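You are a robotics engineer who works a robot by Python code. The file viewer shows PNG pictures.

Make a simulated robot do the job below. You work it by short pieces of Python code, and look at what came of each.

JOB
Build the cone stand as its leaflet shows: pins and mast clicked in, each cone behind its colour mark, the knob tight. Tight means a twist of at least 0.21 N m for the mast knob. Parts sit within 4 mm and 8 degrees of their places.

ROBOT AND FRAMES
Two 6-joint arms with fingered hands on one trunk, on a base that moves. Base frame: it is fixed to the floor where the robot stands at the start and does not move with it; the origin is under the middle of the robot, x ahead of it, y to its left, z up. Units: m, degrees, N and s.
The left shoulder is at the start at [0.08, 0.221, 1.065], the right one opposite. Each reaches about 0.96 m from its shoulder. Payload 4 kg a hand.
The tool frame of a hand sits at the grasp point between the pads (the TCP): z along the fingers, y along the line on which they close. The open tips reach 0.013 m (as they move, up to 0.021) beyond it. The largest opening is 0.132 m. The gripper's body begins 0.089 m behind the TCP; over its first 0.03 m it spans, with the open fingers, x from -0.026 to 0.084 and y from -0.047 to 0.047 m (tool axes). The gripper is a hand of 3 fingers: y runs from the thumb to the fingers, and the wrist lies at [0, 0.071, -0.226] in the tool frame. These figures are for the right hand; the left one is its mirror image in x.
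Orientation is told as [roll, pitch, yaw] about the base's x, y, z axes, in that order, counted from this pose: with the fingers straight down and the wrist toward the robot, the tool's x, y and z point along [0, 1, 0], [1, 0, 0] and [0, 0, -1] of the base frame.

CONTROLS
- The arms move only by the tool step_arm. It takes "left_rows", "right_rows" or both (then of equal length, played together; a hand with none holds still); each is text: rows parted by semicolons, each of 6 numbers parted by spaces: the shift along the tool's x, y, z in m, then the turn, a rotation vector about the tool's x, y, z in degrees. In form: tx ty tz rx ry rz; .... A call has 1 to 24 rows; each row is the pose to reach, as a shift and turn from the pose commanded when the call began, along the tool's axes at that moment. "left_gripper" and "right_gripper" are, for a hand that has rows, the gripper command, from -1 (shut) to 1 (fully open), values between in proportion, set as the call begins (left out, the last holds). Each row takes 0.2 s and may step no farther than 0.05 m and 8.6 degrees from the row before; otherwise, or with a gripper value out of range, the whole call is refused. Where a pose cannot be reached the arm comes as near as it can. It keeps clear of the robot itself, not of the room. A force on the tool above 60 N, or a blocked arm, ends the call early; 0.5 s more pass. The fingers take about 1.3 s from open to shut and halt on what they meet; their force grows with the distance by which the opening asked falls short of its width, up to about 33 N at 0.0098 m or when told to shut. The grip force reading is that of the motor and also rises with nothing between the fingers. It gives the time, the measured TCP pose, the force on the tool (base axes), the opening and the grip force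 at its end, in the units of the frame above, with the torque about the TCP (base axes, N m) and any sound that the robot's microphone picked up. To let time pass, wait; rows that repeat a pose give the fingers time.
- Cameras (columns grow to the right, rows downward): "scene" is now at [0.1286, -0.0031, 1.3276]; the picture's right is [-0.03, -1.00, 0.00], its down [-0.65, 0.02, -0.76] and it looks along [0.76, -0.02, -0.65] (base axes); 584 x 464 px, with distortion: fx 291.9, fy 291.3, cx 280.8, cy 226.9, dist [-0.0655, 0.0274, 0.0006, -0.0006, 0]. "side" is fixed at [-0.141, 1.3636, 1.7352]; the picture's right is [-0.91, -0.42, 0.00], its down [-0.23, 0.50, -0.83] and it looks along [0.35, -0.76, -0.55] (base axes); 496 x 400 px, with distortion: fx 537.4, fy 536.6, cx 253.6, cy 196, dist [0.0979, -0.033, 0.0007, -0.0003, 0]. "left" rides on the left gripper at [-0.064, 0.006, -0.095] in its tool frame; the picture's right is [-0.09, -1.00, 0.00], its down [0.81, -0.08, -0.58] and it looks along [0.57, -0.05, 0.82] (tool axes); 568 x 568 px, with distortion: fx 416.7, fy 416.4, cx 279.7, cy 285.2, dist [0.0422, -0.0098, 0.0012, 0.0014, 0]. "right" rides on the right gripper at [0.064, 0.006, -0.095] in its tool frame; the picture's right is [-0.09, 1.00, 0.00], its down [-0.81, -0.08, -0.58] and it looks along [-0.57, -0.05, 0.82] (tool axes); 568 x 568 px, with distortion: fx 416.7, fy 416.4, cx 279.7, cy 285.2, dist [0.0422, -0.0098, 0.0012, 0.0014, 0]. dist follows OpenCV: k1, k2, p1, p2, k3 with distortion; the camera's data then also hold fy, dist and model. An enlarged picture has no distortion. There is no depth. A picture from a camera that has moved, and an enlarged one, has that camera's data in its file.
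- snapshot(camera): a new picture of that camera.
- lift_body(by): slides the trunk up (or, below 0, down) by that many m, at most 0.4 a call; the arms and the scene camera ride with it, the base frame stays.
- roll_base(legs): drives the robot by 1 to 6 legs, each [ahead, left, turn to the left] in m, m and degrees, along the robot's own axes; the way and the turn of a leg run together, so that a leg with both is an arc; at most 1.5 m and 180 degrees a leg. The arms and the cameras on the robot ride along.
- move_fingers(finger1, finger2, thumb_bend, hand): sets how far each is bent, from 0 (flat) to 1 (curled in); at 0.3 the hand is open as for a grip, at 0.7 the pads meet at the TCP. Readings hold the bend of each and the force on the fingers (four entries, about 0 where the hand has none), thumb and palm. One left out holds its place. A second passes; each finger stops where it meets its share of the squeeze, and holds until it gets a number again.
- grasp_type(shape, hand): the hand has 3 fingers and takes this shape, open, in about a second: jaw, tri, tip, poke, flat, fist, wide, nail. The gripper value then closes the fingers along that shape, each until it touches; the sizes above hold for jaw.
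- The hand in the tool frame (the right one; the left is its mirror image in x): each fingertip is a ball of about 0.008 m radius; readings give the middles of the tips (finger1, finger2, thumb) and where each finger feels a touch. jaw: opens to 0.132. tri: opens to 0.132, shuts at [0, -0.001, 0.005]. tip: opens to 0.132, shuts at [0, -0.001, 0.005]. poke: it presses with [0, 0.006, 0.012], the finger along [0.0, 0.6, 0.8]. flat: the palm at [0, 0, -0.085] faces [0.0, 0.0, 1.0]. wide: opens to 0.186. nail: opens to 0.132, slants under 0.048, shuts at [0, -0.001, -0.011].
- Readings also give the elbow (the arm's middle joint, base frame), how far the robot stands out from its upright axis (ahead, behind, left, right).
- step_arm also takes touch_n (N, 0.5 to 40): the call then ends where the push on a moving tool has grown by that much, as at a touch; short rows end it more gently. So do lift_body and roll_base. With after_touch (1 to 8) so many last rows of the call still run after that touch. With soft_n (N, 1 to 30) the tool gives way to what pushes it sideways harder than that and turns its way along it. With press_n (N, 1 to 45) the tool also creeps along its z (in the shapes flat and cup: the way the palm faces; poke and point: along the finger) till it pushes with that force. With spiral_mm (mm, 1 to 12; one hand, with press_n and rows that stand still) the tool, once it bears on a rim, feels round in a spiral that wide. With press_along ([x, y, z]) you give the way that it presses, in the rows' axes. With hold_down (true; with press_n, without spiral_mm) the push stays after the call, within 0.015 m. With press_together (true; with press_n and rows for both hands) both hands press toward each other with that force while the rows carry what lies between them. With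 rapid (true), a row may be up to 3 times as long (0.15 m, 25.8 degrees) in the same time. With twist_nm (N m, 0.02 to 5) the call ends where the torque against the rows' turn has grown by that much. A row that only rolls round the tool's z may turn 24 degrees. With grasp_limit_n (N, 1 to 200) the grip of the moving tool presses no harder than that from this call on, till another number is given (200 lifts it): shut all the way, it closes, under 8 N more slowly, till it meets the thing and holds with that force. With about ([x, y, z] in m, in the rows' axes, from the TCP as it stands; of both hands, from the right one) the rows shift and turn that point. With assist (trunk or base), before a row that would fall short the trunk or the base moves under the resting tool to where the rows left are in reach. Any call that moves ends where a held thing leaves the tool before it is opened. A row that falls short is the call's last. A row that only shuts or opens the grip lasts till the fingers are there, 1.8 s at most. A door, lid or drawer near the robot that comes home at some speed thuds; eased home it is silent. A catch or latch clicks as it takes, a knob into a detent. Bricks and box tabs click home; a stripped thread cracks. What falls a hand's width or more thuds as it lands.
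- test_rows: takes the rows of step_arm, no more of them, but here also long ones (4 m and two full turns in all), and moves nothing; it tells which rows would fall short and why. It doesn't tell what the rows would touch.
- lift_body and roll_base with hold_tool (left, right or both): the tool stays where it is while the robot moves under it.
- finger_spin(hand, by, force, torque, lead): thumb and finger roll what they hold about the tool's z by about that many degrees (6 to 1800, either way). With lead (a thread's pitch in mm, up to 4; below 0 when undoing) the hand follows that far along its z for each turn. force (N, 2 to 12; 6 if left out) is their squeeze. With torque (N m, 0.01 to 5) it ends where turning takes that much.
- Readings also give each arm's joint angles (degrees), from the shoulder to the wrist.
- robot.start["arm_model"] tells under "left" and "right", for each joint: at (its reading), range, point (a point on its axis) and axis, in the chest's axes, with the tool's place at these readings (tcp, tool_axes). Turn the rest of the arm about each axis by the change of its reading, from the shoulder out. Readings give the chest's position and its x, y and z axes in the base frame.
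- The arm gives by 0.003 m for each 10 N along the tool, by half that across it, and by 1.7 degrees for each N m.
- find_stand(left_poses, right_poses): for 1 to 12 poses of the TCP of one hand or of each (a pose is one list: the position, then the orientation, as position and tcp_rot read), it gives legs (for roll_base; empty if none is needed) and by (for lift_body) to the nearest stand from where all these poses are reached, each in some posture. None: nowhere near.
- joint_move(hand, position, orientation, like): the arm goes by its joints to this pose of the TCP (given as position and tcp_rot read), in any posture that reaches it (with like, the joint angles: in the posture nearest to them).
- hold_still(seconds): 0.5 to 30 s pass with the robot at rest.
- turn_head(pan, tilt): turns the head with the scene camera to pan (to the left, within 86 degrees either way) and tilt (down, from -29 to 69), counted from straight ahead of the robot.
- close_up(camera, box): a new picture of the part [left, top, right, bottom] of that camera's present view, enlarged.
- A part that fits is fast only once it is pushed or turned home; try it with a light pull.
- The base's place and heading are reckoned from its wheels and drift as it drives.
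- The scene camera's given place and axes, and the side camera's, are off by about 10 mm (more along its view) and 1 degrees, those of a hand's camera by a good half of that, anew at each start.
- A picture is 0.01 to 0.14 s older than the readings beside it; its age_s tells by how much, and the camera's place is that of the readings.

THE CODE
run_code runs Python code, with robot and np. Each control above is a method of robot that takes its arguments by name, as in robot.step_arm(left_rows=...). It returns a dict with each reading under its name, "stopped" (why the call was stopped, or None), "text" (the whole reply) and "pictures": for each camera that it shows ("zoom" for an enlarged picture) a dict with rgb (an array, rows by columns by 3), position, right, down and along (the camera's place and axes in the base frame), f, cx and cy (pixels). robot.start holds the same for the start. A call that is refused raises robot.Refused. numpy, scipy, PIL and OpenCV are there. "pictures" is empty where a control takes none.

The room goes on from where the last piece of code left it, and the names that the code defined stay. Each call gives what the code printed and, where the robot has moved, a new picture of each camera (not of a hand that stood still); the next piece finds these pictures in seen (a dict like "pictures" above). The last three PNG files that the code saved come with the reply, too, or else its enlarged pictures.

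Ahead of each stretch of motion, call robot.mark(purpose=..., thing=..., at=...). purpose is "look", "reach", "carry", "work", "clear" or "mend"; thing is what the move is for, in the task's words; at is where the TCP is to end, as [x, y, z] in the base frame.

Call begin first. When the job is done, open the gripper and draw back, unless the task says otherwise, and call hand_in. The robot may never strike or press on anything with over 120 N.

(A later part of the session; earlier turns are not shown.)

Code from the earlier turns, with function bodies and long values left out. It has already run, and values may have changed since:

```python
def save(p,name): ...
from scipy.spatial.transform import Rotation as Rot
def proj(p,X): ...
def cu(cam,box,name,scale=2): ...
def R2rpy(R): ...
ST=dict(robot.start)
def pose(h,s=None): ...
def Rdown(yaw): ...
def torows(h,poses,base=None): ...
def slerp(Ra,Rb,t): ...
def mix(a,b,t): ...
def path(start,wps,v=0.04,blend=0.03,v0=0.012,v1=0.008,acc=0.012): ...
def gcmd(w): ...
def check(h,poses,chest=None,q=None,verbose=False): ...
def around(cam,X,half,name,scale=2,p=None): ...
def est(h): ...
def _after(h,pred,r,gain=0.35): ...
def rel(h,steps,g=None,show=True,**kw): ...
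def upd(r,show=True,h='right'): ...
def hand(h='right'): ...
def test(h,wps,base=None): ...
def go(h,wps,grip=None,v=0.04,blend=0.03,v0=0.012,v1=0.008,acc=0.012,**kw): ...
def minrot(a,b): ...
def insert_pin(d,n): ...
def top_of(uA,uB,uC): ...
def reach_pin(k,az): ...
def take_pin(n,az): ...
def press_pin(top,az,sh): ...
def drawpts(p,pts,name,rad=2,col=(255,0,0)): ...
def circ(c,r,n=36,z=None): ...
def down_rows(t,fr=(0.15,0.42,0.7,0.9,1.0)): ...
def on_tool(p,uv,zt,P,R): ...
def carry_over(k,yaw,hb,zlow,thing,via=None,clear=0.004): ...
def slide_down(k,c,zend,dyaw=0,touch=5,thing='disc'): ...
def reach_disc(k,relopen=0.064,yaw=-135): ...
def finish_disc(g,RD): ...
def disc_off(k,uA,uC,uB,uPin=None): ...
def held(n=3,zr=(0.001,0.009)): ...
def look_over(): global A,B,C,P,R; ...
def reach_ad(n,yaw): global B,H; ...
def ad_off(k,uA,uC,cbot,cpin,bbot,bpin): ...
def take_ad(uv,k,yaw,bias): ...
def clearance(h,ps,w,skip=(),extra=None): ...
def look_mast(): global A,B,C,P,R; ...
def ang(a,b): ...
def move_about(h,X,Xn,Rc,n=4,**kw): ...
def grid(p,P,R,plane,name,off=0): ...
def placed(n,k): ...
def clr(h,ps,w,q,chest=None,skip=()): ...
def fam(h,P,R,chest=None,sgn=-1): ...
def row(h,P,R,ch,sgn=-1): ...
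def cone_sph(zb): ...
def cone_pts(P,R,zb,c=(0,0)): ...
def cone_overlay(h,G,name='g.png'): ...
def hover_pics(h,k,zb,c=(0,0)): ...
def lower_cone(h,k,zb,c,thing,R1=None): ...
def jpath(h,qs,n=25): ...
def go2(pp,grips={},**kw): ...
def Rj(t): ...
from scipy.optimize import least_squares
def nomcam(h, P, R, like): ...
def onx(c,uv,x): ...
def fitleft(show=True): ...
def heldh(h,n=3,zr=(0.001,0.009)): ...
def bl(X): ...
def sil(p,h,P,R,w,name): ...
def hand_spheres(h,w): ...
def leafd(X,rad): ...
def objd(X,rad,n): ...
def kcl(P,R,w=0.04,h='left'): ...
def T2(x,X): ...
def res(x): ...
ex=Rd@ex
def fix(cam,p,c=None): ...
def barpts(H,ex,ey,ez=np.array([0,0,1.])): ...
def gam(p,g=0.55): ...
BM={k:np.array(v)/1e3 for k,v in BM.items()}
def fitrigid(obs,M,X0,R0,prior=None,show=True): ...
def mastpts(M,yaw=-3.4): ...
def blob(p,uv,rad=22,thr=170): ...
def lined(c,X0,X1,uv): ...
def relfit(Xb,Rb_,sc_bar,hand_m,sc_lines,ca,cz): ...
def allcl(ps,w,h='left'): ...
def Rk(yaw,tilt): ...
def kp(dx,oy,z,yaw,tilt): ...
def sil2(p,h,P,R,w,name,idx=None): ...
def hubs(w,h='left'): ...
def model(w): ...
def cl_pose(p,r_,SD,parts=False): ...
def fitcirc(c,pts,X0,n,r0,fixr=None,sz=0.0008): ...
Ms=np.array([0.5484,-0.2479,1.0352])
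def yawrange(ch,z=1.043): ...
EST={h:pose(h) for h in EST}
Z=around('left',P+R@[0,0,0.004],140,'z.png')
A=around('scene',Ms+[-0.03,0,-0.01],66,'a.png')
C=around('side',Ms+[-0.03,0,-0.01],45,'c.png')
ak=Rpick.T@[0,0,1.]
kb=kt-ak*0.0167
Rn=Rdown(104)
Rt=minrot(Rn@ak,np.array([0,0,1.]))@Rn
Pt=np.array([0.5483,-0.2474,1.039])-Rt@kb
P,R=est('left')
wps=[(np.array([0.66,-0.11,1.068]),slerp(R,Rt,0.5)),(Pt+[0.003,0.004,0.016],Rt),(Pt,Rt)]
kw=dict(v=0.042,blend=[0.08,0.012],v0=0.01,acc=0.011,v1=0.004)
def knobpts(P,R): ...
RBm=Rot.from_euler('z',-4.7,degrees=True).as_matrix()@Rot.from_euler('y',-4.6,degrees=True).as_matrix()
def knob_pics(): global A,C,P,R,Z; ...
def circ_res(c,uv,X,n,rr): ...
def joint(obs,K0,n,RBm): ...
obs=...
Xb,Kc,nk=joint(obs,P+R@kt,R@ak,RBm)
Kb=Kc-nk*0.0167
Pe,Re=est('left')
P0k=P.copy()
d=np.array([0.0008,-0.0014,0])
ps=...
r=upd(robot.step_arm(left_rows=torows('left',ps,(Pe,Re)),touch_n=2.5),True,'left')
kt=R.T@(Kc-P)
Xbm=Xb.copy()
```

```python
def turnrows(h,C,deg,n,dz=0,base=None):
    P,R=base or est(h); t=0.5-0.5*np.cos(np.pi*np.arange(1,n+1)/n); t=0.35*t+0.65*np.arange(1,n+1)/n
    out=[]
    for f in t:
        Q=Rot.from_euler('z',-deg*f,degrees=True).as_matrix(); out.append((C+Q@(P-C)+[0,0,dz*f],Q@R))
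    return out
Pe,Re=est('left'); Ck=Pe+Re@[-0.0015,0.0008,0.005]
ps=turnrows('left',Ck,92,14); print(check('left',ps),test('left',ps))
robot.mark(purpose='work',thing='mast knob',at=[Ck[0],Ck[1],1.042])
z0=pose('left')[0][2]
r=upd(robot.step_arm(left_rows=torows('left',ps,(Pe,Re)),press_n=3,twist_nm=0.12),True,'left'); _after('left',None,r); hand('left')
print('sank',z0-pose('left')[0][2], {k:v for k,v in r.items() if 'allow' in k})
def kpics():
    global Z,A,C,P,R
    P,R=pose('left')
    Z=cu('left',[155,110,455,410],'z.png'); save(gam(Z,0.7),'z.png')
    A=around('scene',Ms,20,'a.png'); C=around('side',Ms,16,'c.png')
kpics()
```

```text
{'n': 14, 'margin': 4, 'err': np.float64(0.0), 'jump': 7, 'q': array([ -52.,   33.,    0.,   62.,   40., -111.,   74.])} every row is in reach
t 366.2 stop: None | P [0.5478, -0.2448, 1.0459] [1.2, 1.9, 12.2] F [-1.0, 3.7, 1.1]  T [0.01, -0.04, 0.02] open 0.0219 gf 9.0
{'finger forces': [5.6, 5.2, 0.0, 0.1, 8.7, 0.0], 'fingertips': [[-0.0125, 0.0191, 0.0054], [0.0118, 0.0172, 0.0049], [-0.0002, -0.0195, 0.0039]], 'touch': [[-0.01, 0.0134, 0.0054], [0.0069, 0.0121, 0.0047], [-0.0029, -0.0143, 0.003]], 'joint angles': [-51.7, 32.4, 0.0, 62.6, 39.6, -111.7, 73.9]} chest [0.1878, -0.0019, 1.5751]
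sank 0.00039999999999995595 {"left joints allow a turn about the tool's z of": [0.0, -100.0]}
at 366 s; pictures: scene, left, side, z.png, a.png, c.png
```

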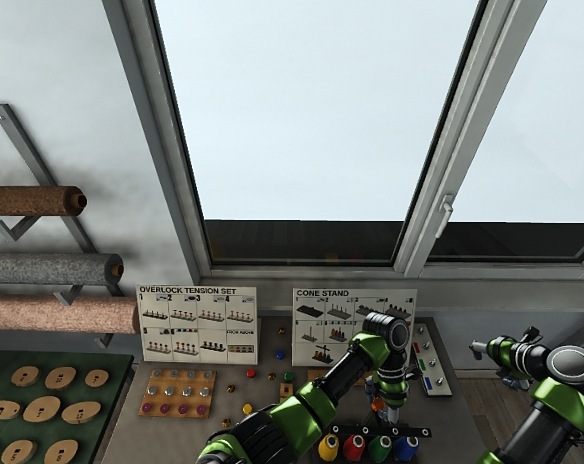

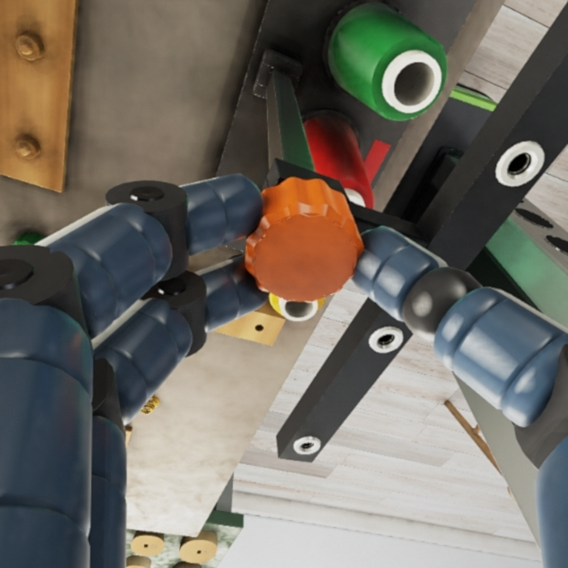

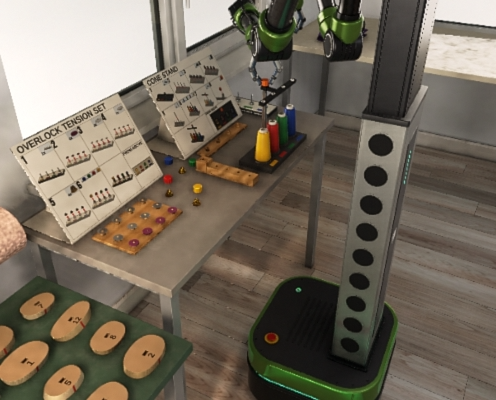

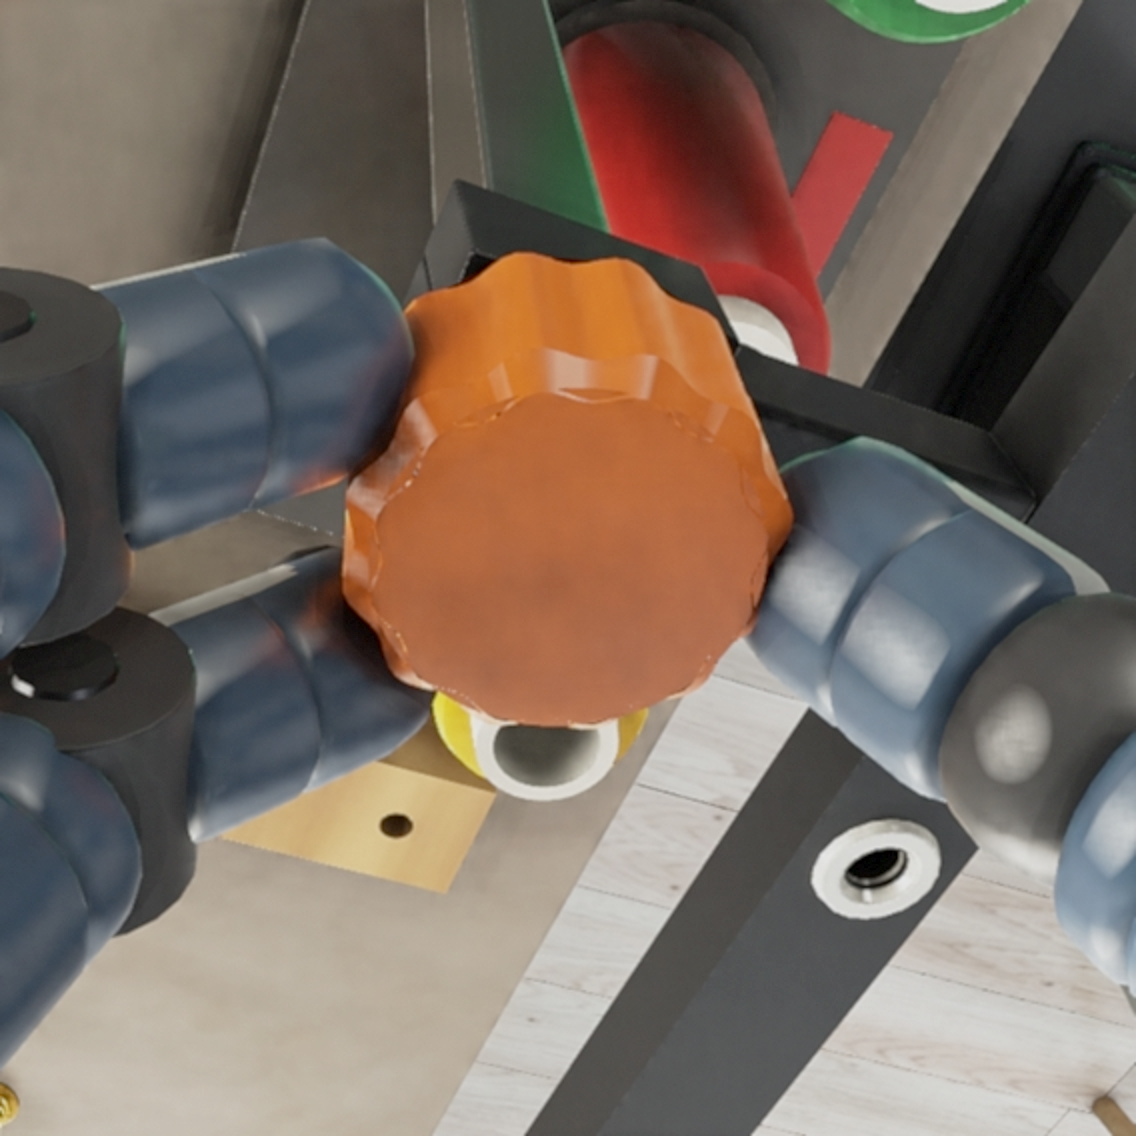

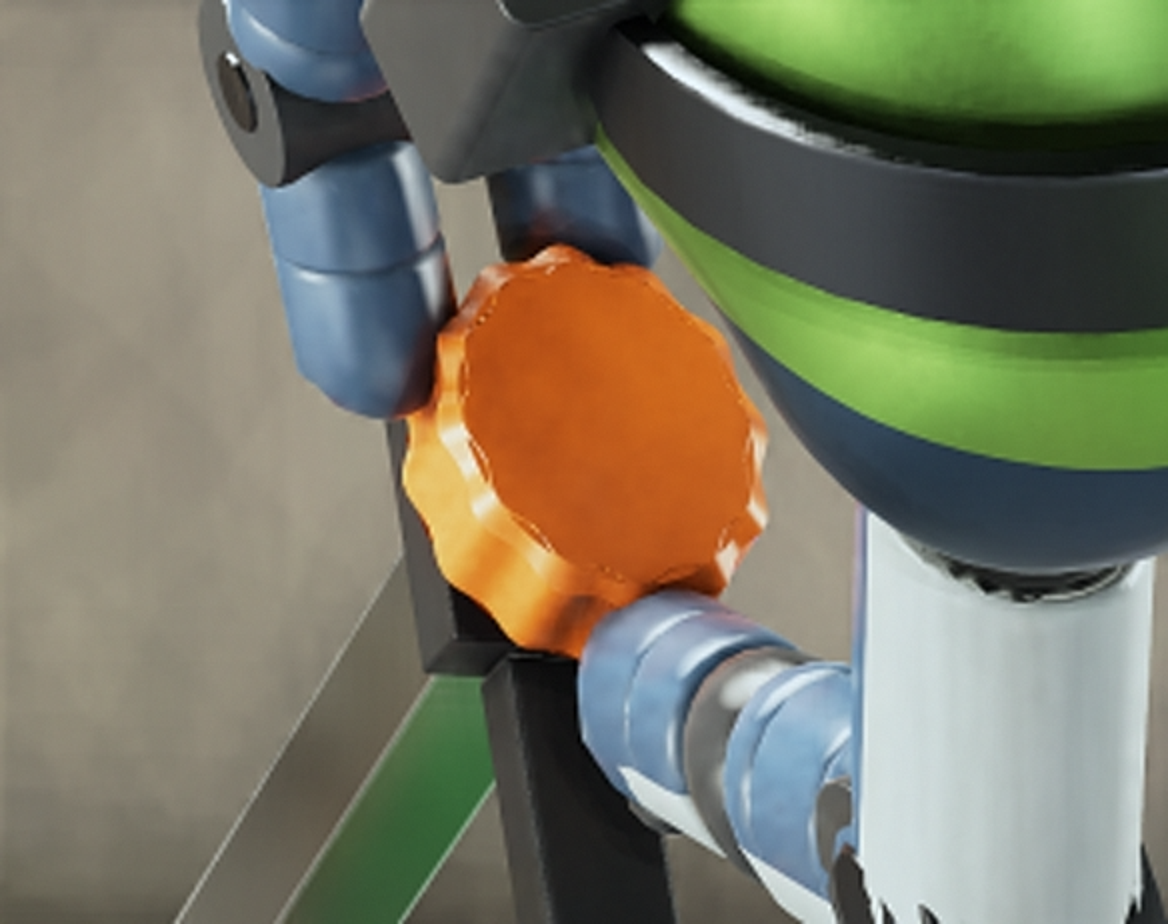

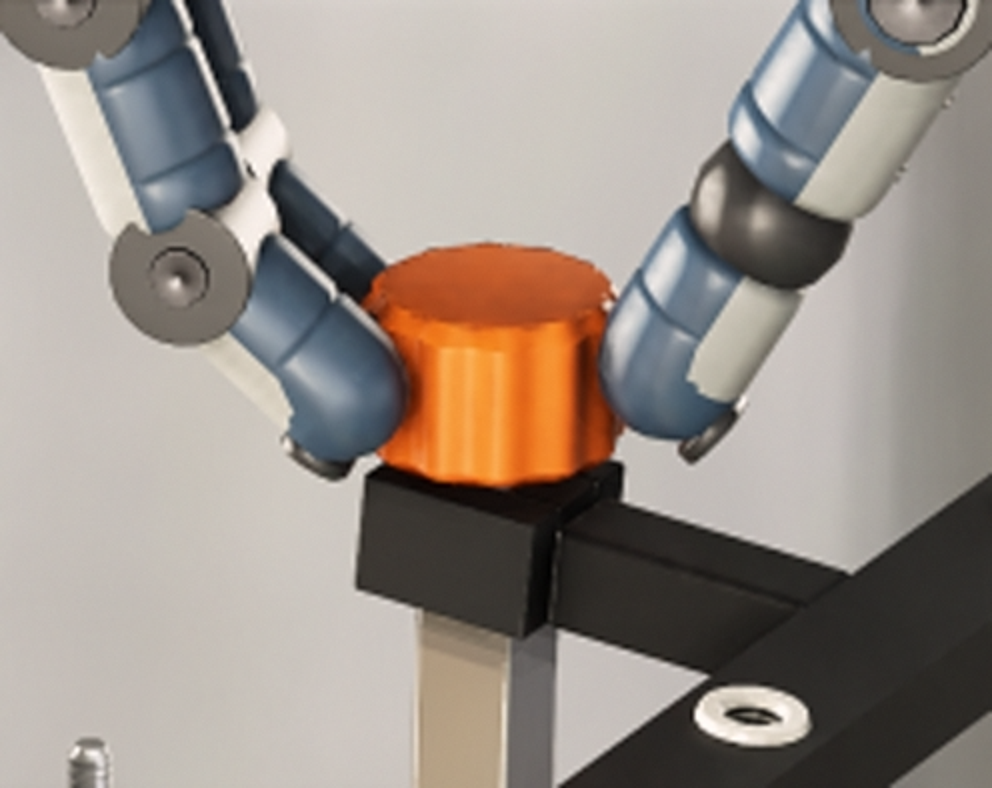

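```python
print(Ck)
Ca=Ck+[-0.0003,0.0005,0]
R1=Rdown(102); P1=np.r_[Ca[:2],1.0462]-R1@[0,0.001,0]
Pe,Re=est('left')
ps=[(Pe,Re),(Pe,Re)]+[mix((Pe,Re),(P1,R1),t) for t in np.linspace(0,1,12)[1:]]
print(check('left',ps),test('left',ps))
r=upd(robot.step_arm(left_rows=torows('left',ps,(Pe,Re)),left_gripper=gcmd(0.034)),True,'left'); _after('left',ps[-1],r); hand('left')
kpics(); drawpts(gam(fix('left',Z),0.7),list(circ(np.r_[(P+R@[0,0.001,0])[:2],1.0478],0.0131))+[P+R@np.array(t) for t in ST['left_fingertips']],'z.png',col=(255,0,255))
```

```text
[ 0.5482 -0.2483  1.0412]
{'n': 13, 'margin': 3, 'err': np.float64(0.0), 'jump': 9, 'q': array([-56.,  16.,   0.,  88.,  15., -67., 157.])} every row is in reach
t 371.1 stop: None | P [0.5481, -0.252, 1.0456] [0.1, 0.1, 101.9] F [0.5, 0.4, 0.1]  T [0.04, 0.02, 0.01] open 0.034 gf 0.2
{'finger forces': [0.0, 0.1, 0.1, 0.0, 0.0, 0.0], 'fingertips': [[-0.0127, 0.0258, 0.0054], [0.0118, 0.0254, 0.0047], [0.0003, -0.0257, 0.0037]], 'joint angles': [-56.5, 16.0, 0.0, 88.3, 15.0, -66.8, 157.0]} chest [0.1875, -0.0025, 1.5751]
at 371 s; pictures: scene, left, side, a.png, c.png, z.png
```

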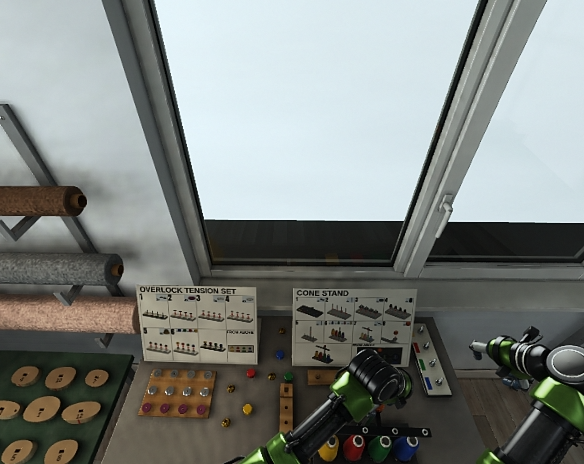

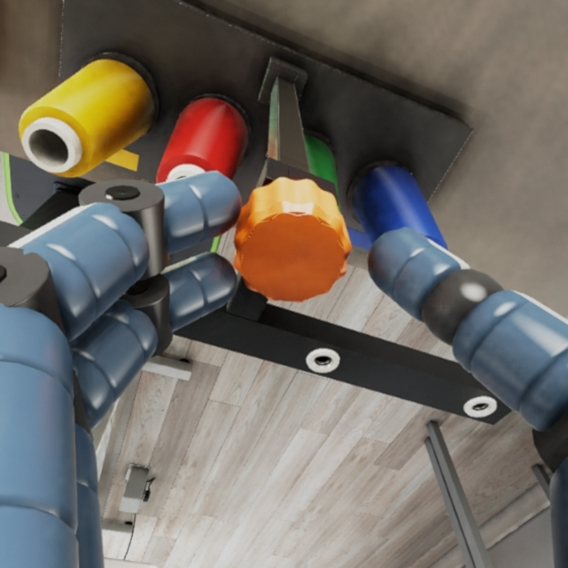

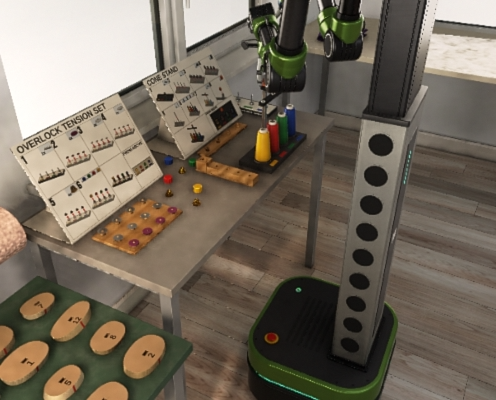

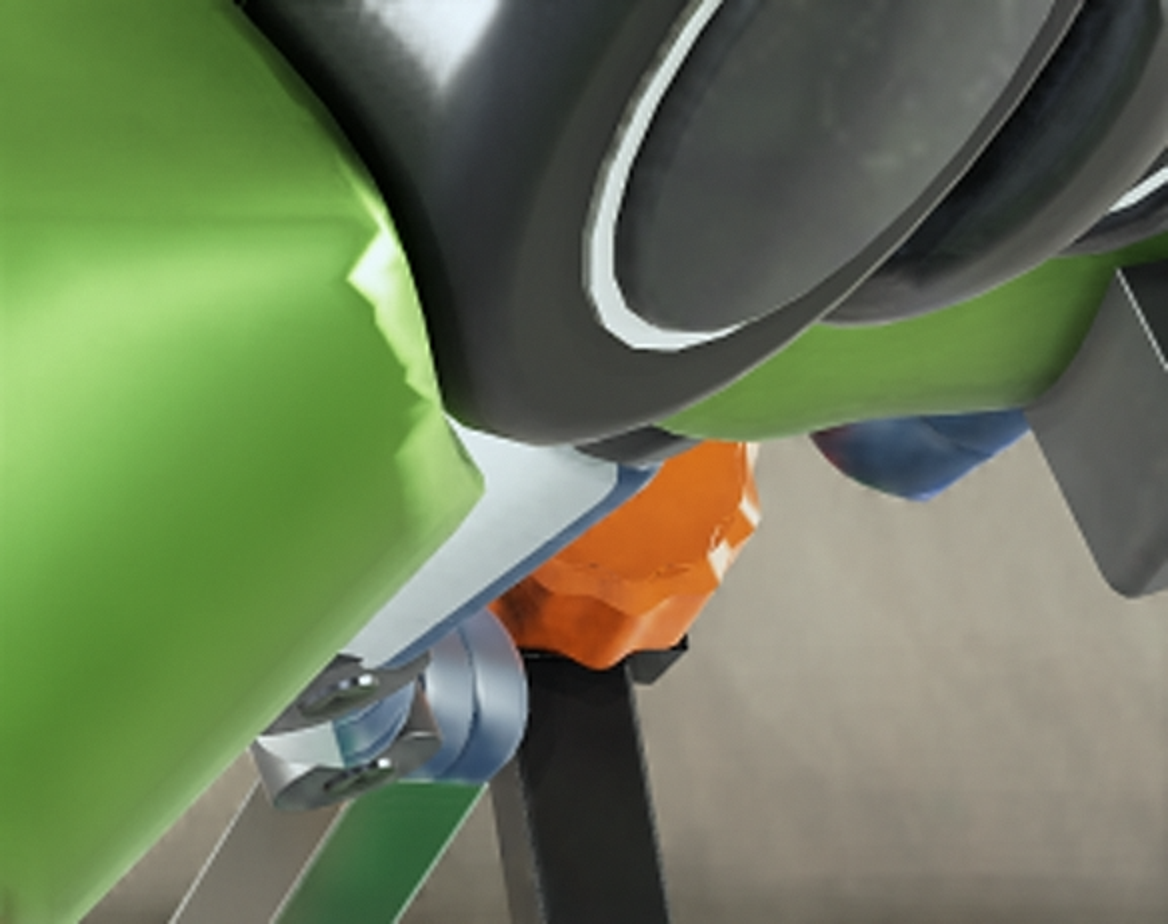

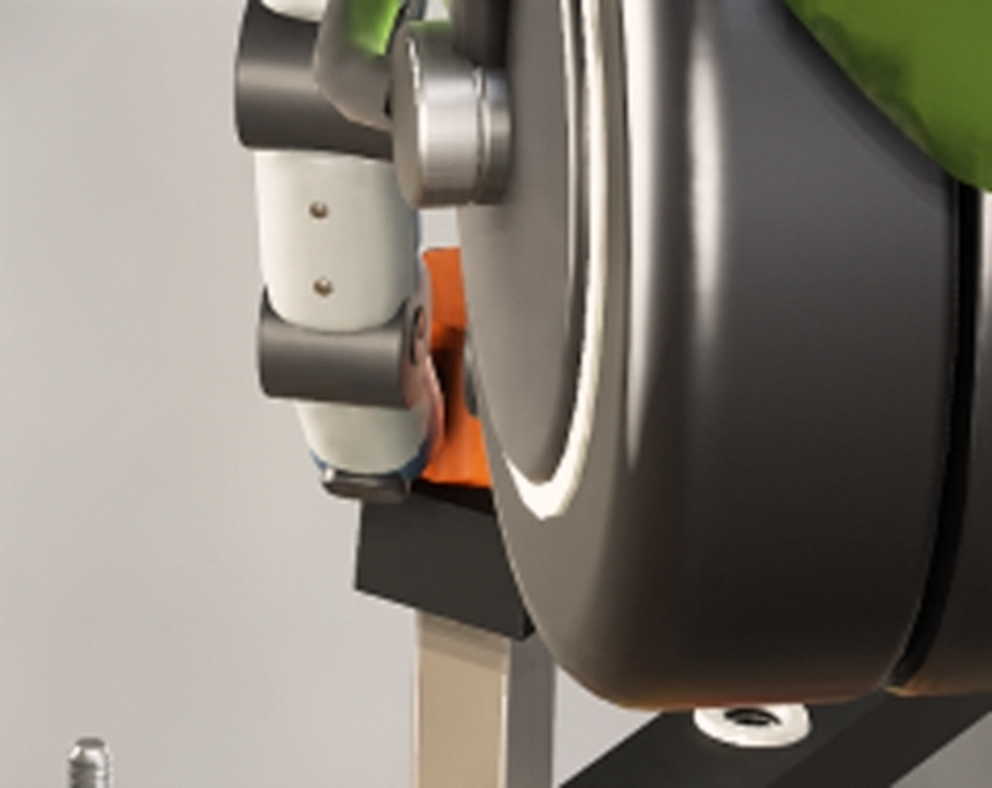

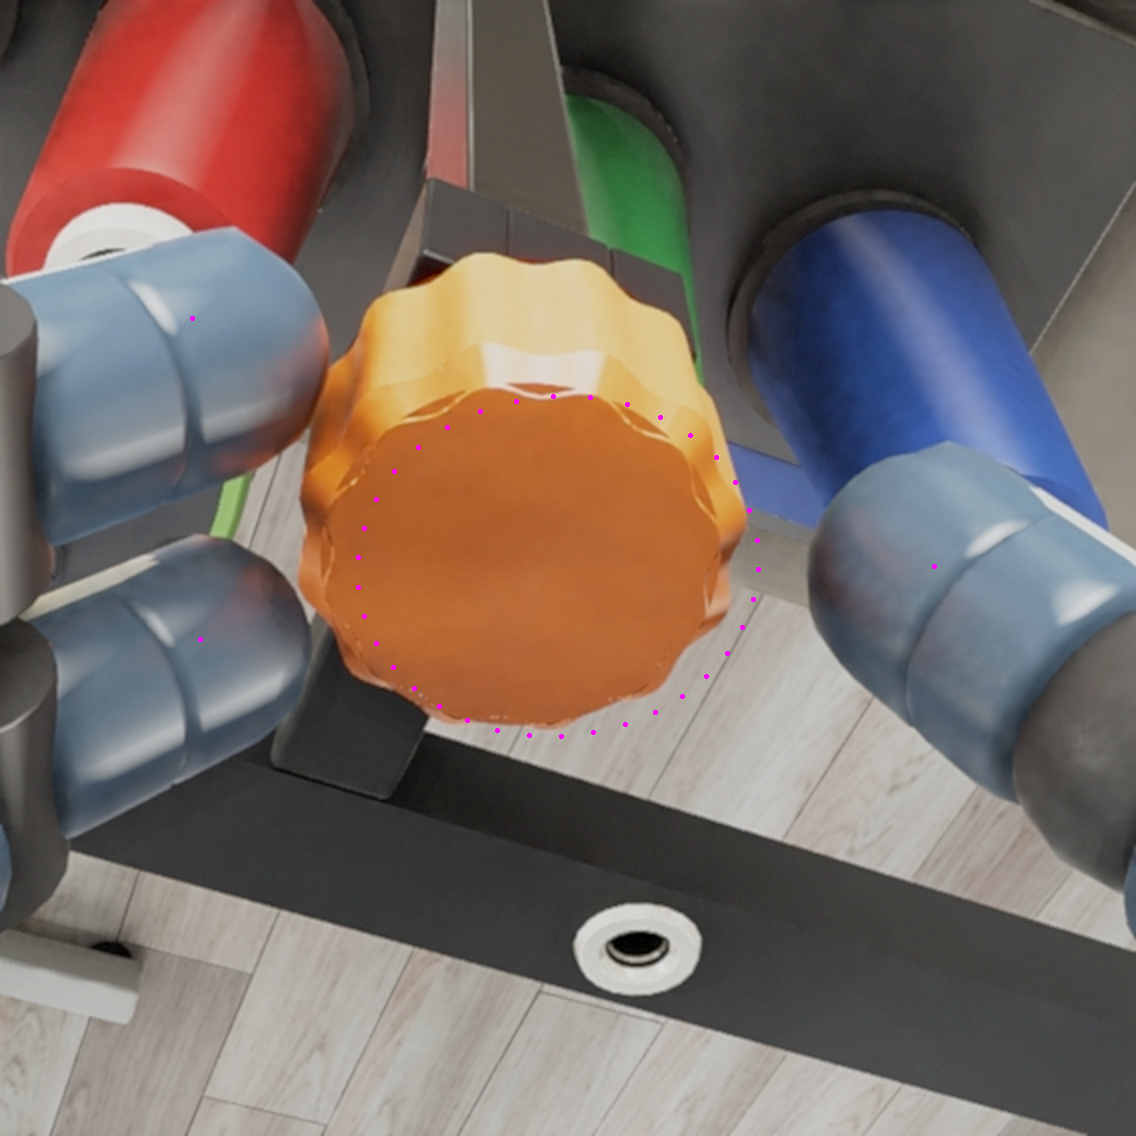

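```python
r=rel('left',[[-0.0008,0.0018,0],[-0.0013,0.003,0]]); 
r=robot.finger_spin(hand='left',by=360,force=7,torque=0.12,lead=1.0); upd(r,True,'left'); EST['left']=pose('left'); hand('left')
print(r['text'][:1500])
kpics()
```

```text
t 371.7 stop: None | P [0.5478, -0.2476, 1.0442] [0.0, 0.1, 101.8] F [-0.6, 0.4, -0.5]  T [0.03, 0.0, 0.0] open 0.034 gf 0.1
t 416.1 stop: None | P [0.5491, -0.2482, 1.0425] [0.5, 0.2, 41.8] F [-0.3, 0.1, -0.1] [-0.05, 0.21, 0.08] T [-0.02, -0.01, -0.02] open 0.0307 gf 0.1
    {'fingers rolled': 360.0, 'strokes': 6}
{'finger forces': [0.0, 0.0, 0.0, 0.0, 0.0, 0.0], 'fingertips': [[-0.0118, 0.0243, 0.0053], [0.0127, 0.024, 0.0065], [-0.0001, -0.0247, 0.0041]], 'joint angles': [-51.4, 25.2, 0.0, 74.1, 40.5, -95.3, 98.7]} chest [0.188, -0.0027, 1.5751]
clock: 416.1
left_position: [0.5491, -0.2482, 1.0425]
left_tcp_rot: [0.5, 0.2, 41.8]
left_force: [-0.3, 0.1, -0.1]
left_mean force: [-0.05, 0.21, 0.08]
left_wrist_torque: [-0.02, -0.01, -0.02]
left_opening: 0.0307
left_grasp_force: 0.1
left_shape: tip
left_bend: [0.6, 0.6, 0.61]
left_finger forces: [0.0, 0.0, 0.0, 0.0, 0.0, 0.0]
left_fingertips: [[-0.0118, 0.0243, 0.0053], [0.0127, 0.024, 0.0065], [-0.0001, -0.0247, 0.0041]]
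left_joint angles: [-51.4, 25.2, 0.0, 74.1, 40.5, -95.3, 98.7]
left_elbow: [0.3858, 0.0699, 1.2518]
right_position: [0.5862, -0.52, 1.1403]
right_tcp_rot: [20.2, -0.3, -140.2]
right_force: [-0.3, -0.6, 0.0]
right_mean force: [-0.01, 0.09, 0.1]
right_wrist_torque: [-0.03, -0.01, 0.02]
right_opening: 0.053
right_grasp_force: 0.1
right_shape: jaw
right_bend: [0.54, 0.54, 0.54]
right_finger forces: [0.0, 0.0, 0.1, 0.0, 0.1, 0.1]
right_fingertips: [[0.0124, 0.0337, 0.0053], [-0.0121, 0.0349, 0.005], [0.0003, -0.0365, 0.004]]
right_joint angles: [52.7, 1.3, 0.0, 121.6, 41.5, -101.2, 96.4]
right_elbow: [0.2936, -0.2571, 1.1995]
trunk travel left (down, up): [-0.827, 0.013]
robot x, y, heading: [0.1919, -0.0013, 0.1]
stands out: [0.485, 0.29, 0.319, 0.57]
chest position: [0.188, -0.0027, 1.5751]
chest axes: [[1.0, -0.0009, -0.0017], [0.0009, 1.0, 0.0017], [0.0017, -0.0017, 1.0]]
head pan, tilt: [-1.8, 40.3]
fingers rolled: 360.0
strokes: 6
at 416 s; pictures: scene, left, side, z.png, a.png, c.png
```

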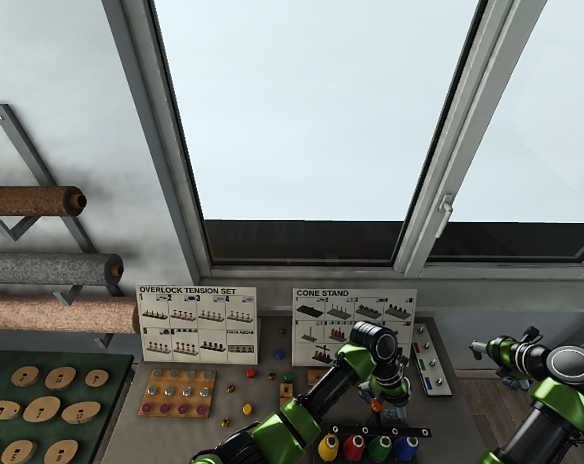

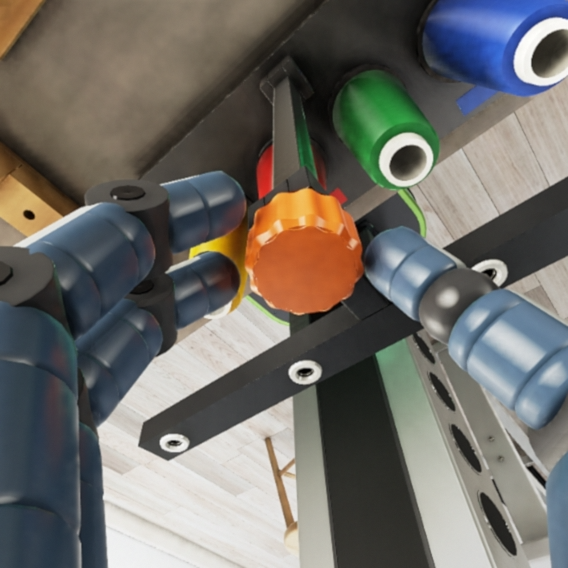

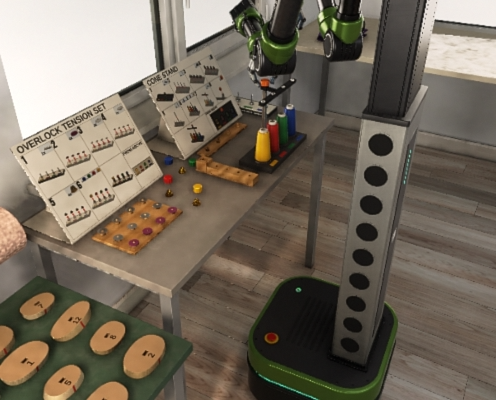

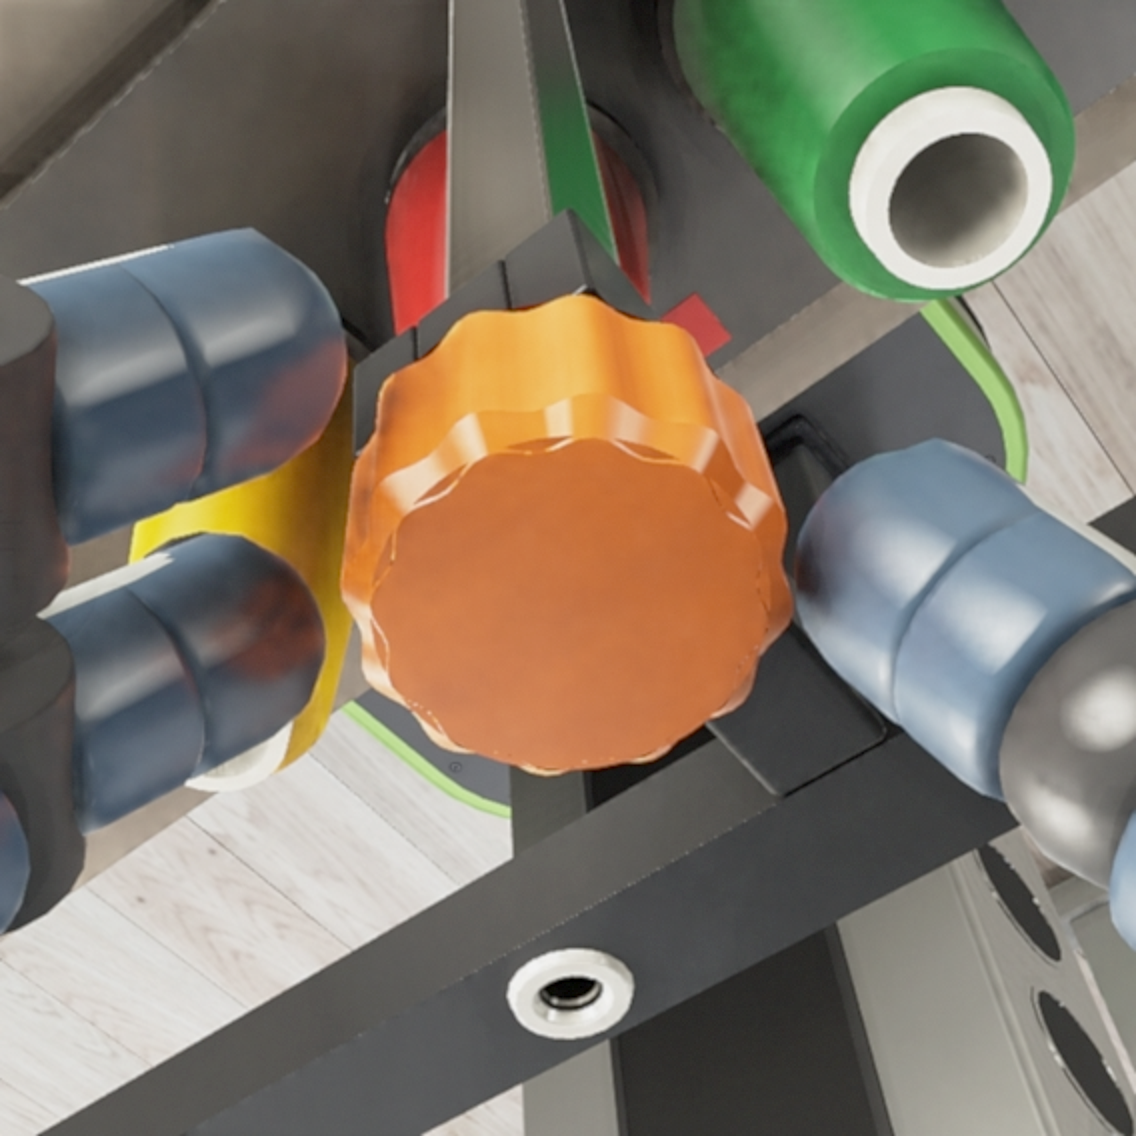

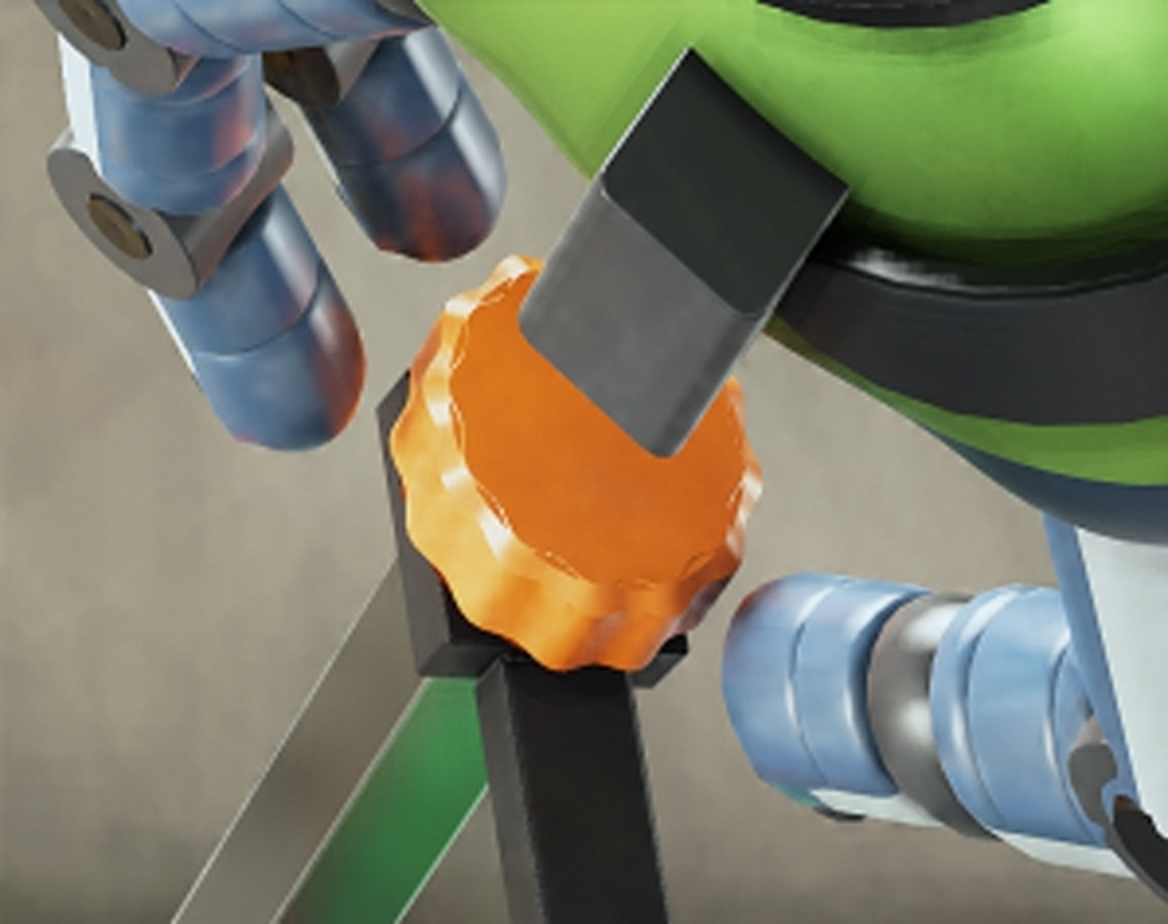

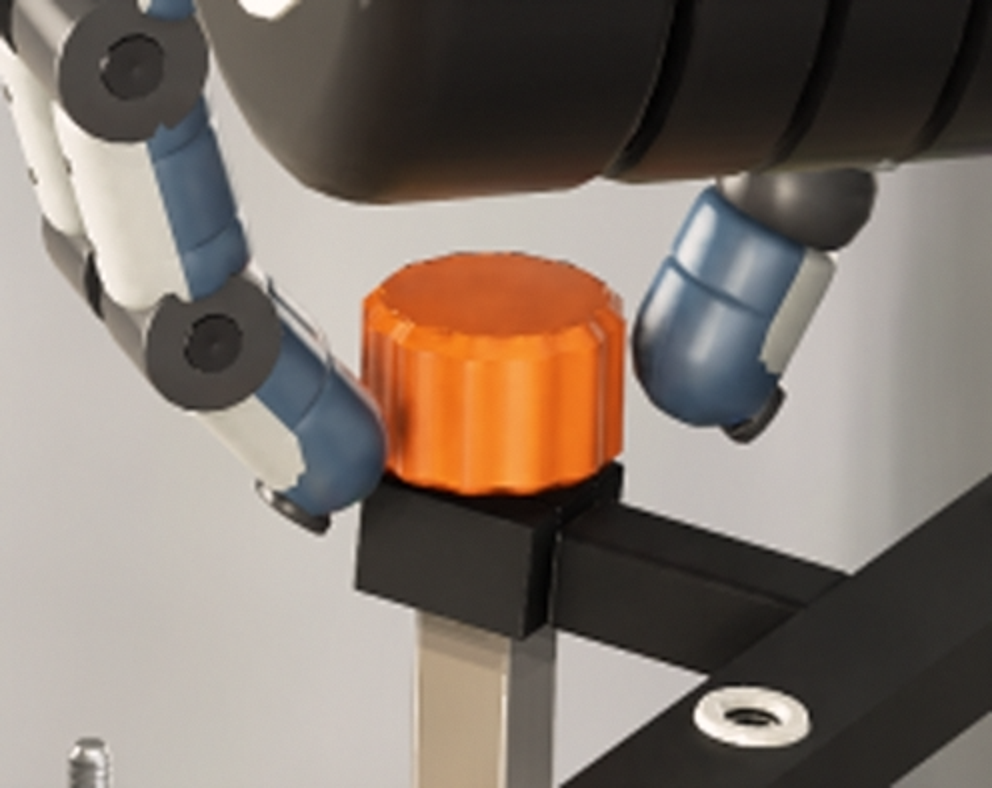

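```python
def rolls(incs,lead=[0]): return [[0,0,0,0,0,0]]*len(lead)+[[0,0,0,0,0,a] for a in np.cumsum(incs)]
def brief(r,tag):
    print(tag,'t',r['clock'],'P',r['left_position'],r['left_tcp_rot'],'F',r['left_force'],'T',r['left_wrist_torque'],'open',r['left_opening'],'gf',r['left_grasp_force'],r.get('heard',''),(r['stopped'] or '')[:110])
def back_to(yaw,shift=(0,0,0),first=True):
    P,R=est('left'); y=R2rpy(R)[2]; tot=yaw-y; n=int(np.ceil(tot/17))
    w=np.sin(np.pi*(np.arange(n)+0.8)/(n+0.6))**0.6; inc=w/w.sum()*tot
    rows=([[0,0,0,0,0,0]] if first else [])+[[0,0,0,0,0,-a] for a in np.cumsum(inc)]
    if np.any(shift): rows.append(list(R.T@np.array(shift,float))+[0,0,-tot])
    r=rel('left',rows,g=0.033,show=False); brief(r,'back'); return r
def stroke(deg=98,tw=0.1,lim=10):
    inc=np.array([6,12,14,16,16,14,12,8.])*deg/98
    r=rel('left',rolls(inc),g=0.0,show=False,grasp_limit_n=lim,twist_nm=tw); brief(r,'turn'); return r
P,R=est('left'); print(check('left',[(P,Rdown(y)) for y in (42,70,108,70,40,10)],verbose=True))
robot.mark(purpose='work',thing='mast knob',at=[Ca[0],Ca[1],1.0435])
r=back_to(108,shift=(0,0,0.001),first=False)
r=stroke(); hand('left')
kpics()
```

```text
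[ 0.5491 -0.2482  1.0425] [-51.  25.  74.  40. -95.  98.]
[ 0.5491 -0.2482  1.0425] [-53.  20.  82.  34. -80. 123.]
[ 0.5491 -0.2482  1.0425] [-57.  15.  88.  11. -65. 164.]
[ 0.5491 -0.2482  1.0425] [-53.  20.  82.  34. -80. 123.]
[ 0.5491 -0.2482  1.0425] [-51.  25.  73.  40. -96.  97.]
[ 0.5491 -0.2482  1.0425] [ -52.   32.   63.   38. -111.   71.]
{'n': 6, 'margin': 4, 'err': np.float64(0.0), 'jump': 41, 'q': array([ -52.,   32.,    0.,   63.,   38., -111.,   71.])}
back t 417.7 P [0.549, -0.247, 1.044] [0.2, -0.2, 108.0] F [0.6, -0.1, 0.6] T [-0.02, -0.02, 0.01] open 0.0308 gf 0.0  
turn t 420.9 P [0.5491, -0.2474, 1.0435] [0.0, 0.3, 10.0] F [-0.8, 0.3, 0.3] T [0.0, 0.0, 0.04] open 0.0216 gf 6.9  
{'finger forces': [2.8, 4.3, 0.1, 0.0, 7.0, 0.0], 'fingertips': [[-0.0122, 0.0171, 0.0048], [0.012, 0.0164, 0.0052], [-0.0006, -0.0211, 0.004]], 'touch': [[-0.007, 0.0126, 0.0047], [0.0094, 0.0126, 0.0059], [0.0005, -0.0149, 0.0039]], 'joint angles': [-52.2, 31.7, 0.0, 63.8, 38.0, -111.7, 71.5]} chest [0.1891, -0.0032, 1.5738]
at 421 s; pictures: scene, left, side, z.png, a.png, c.png
```

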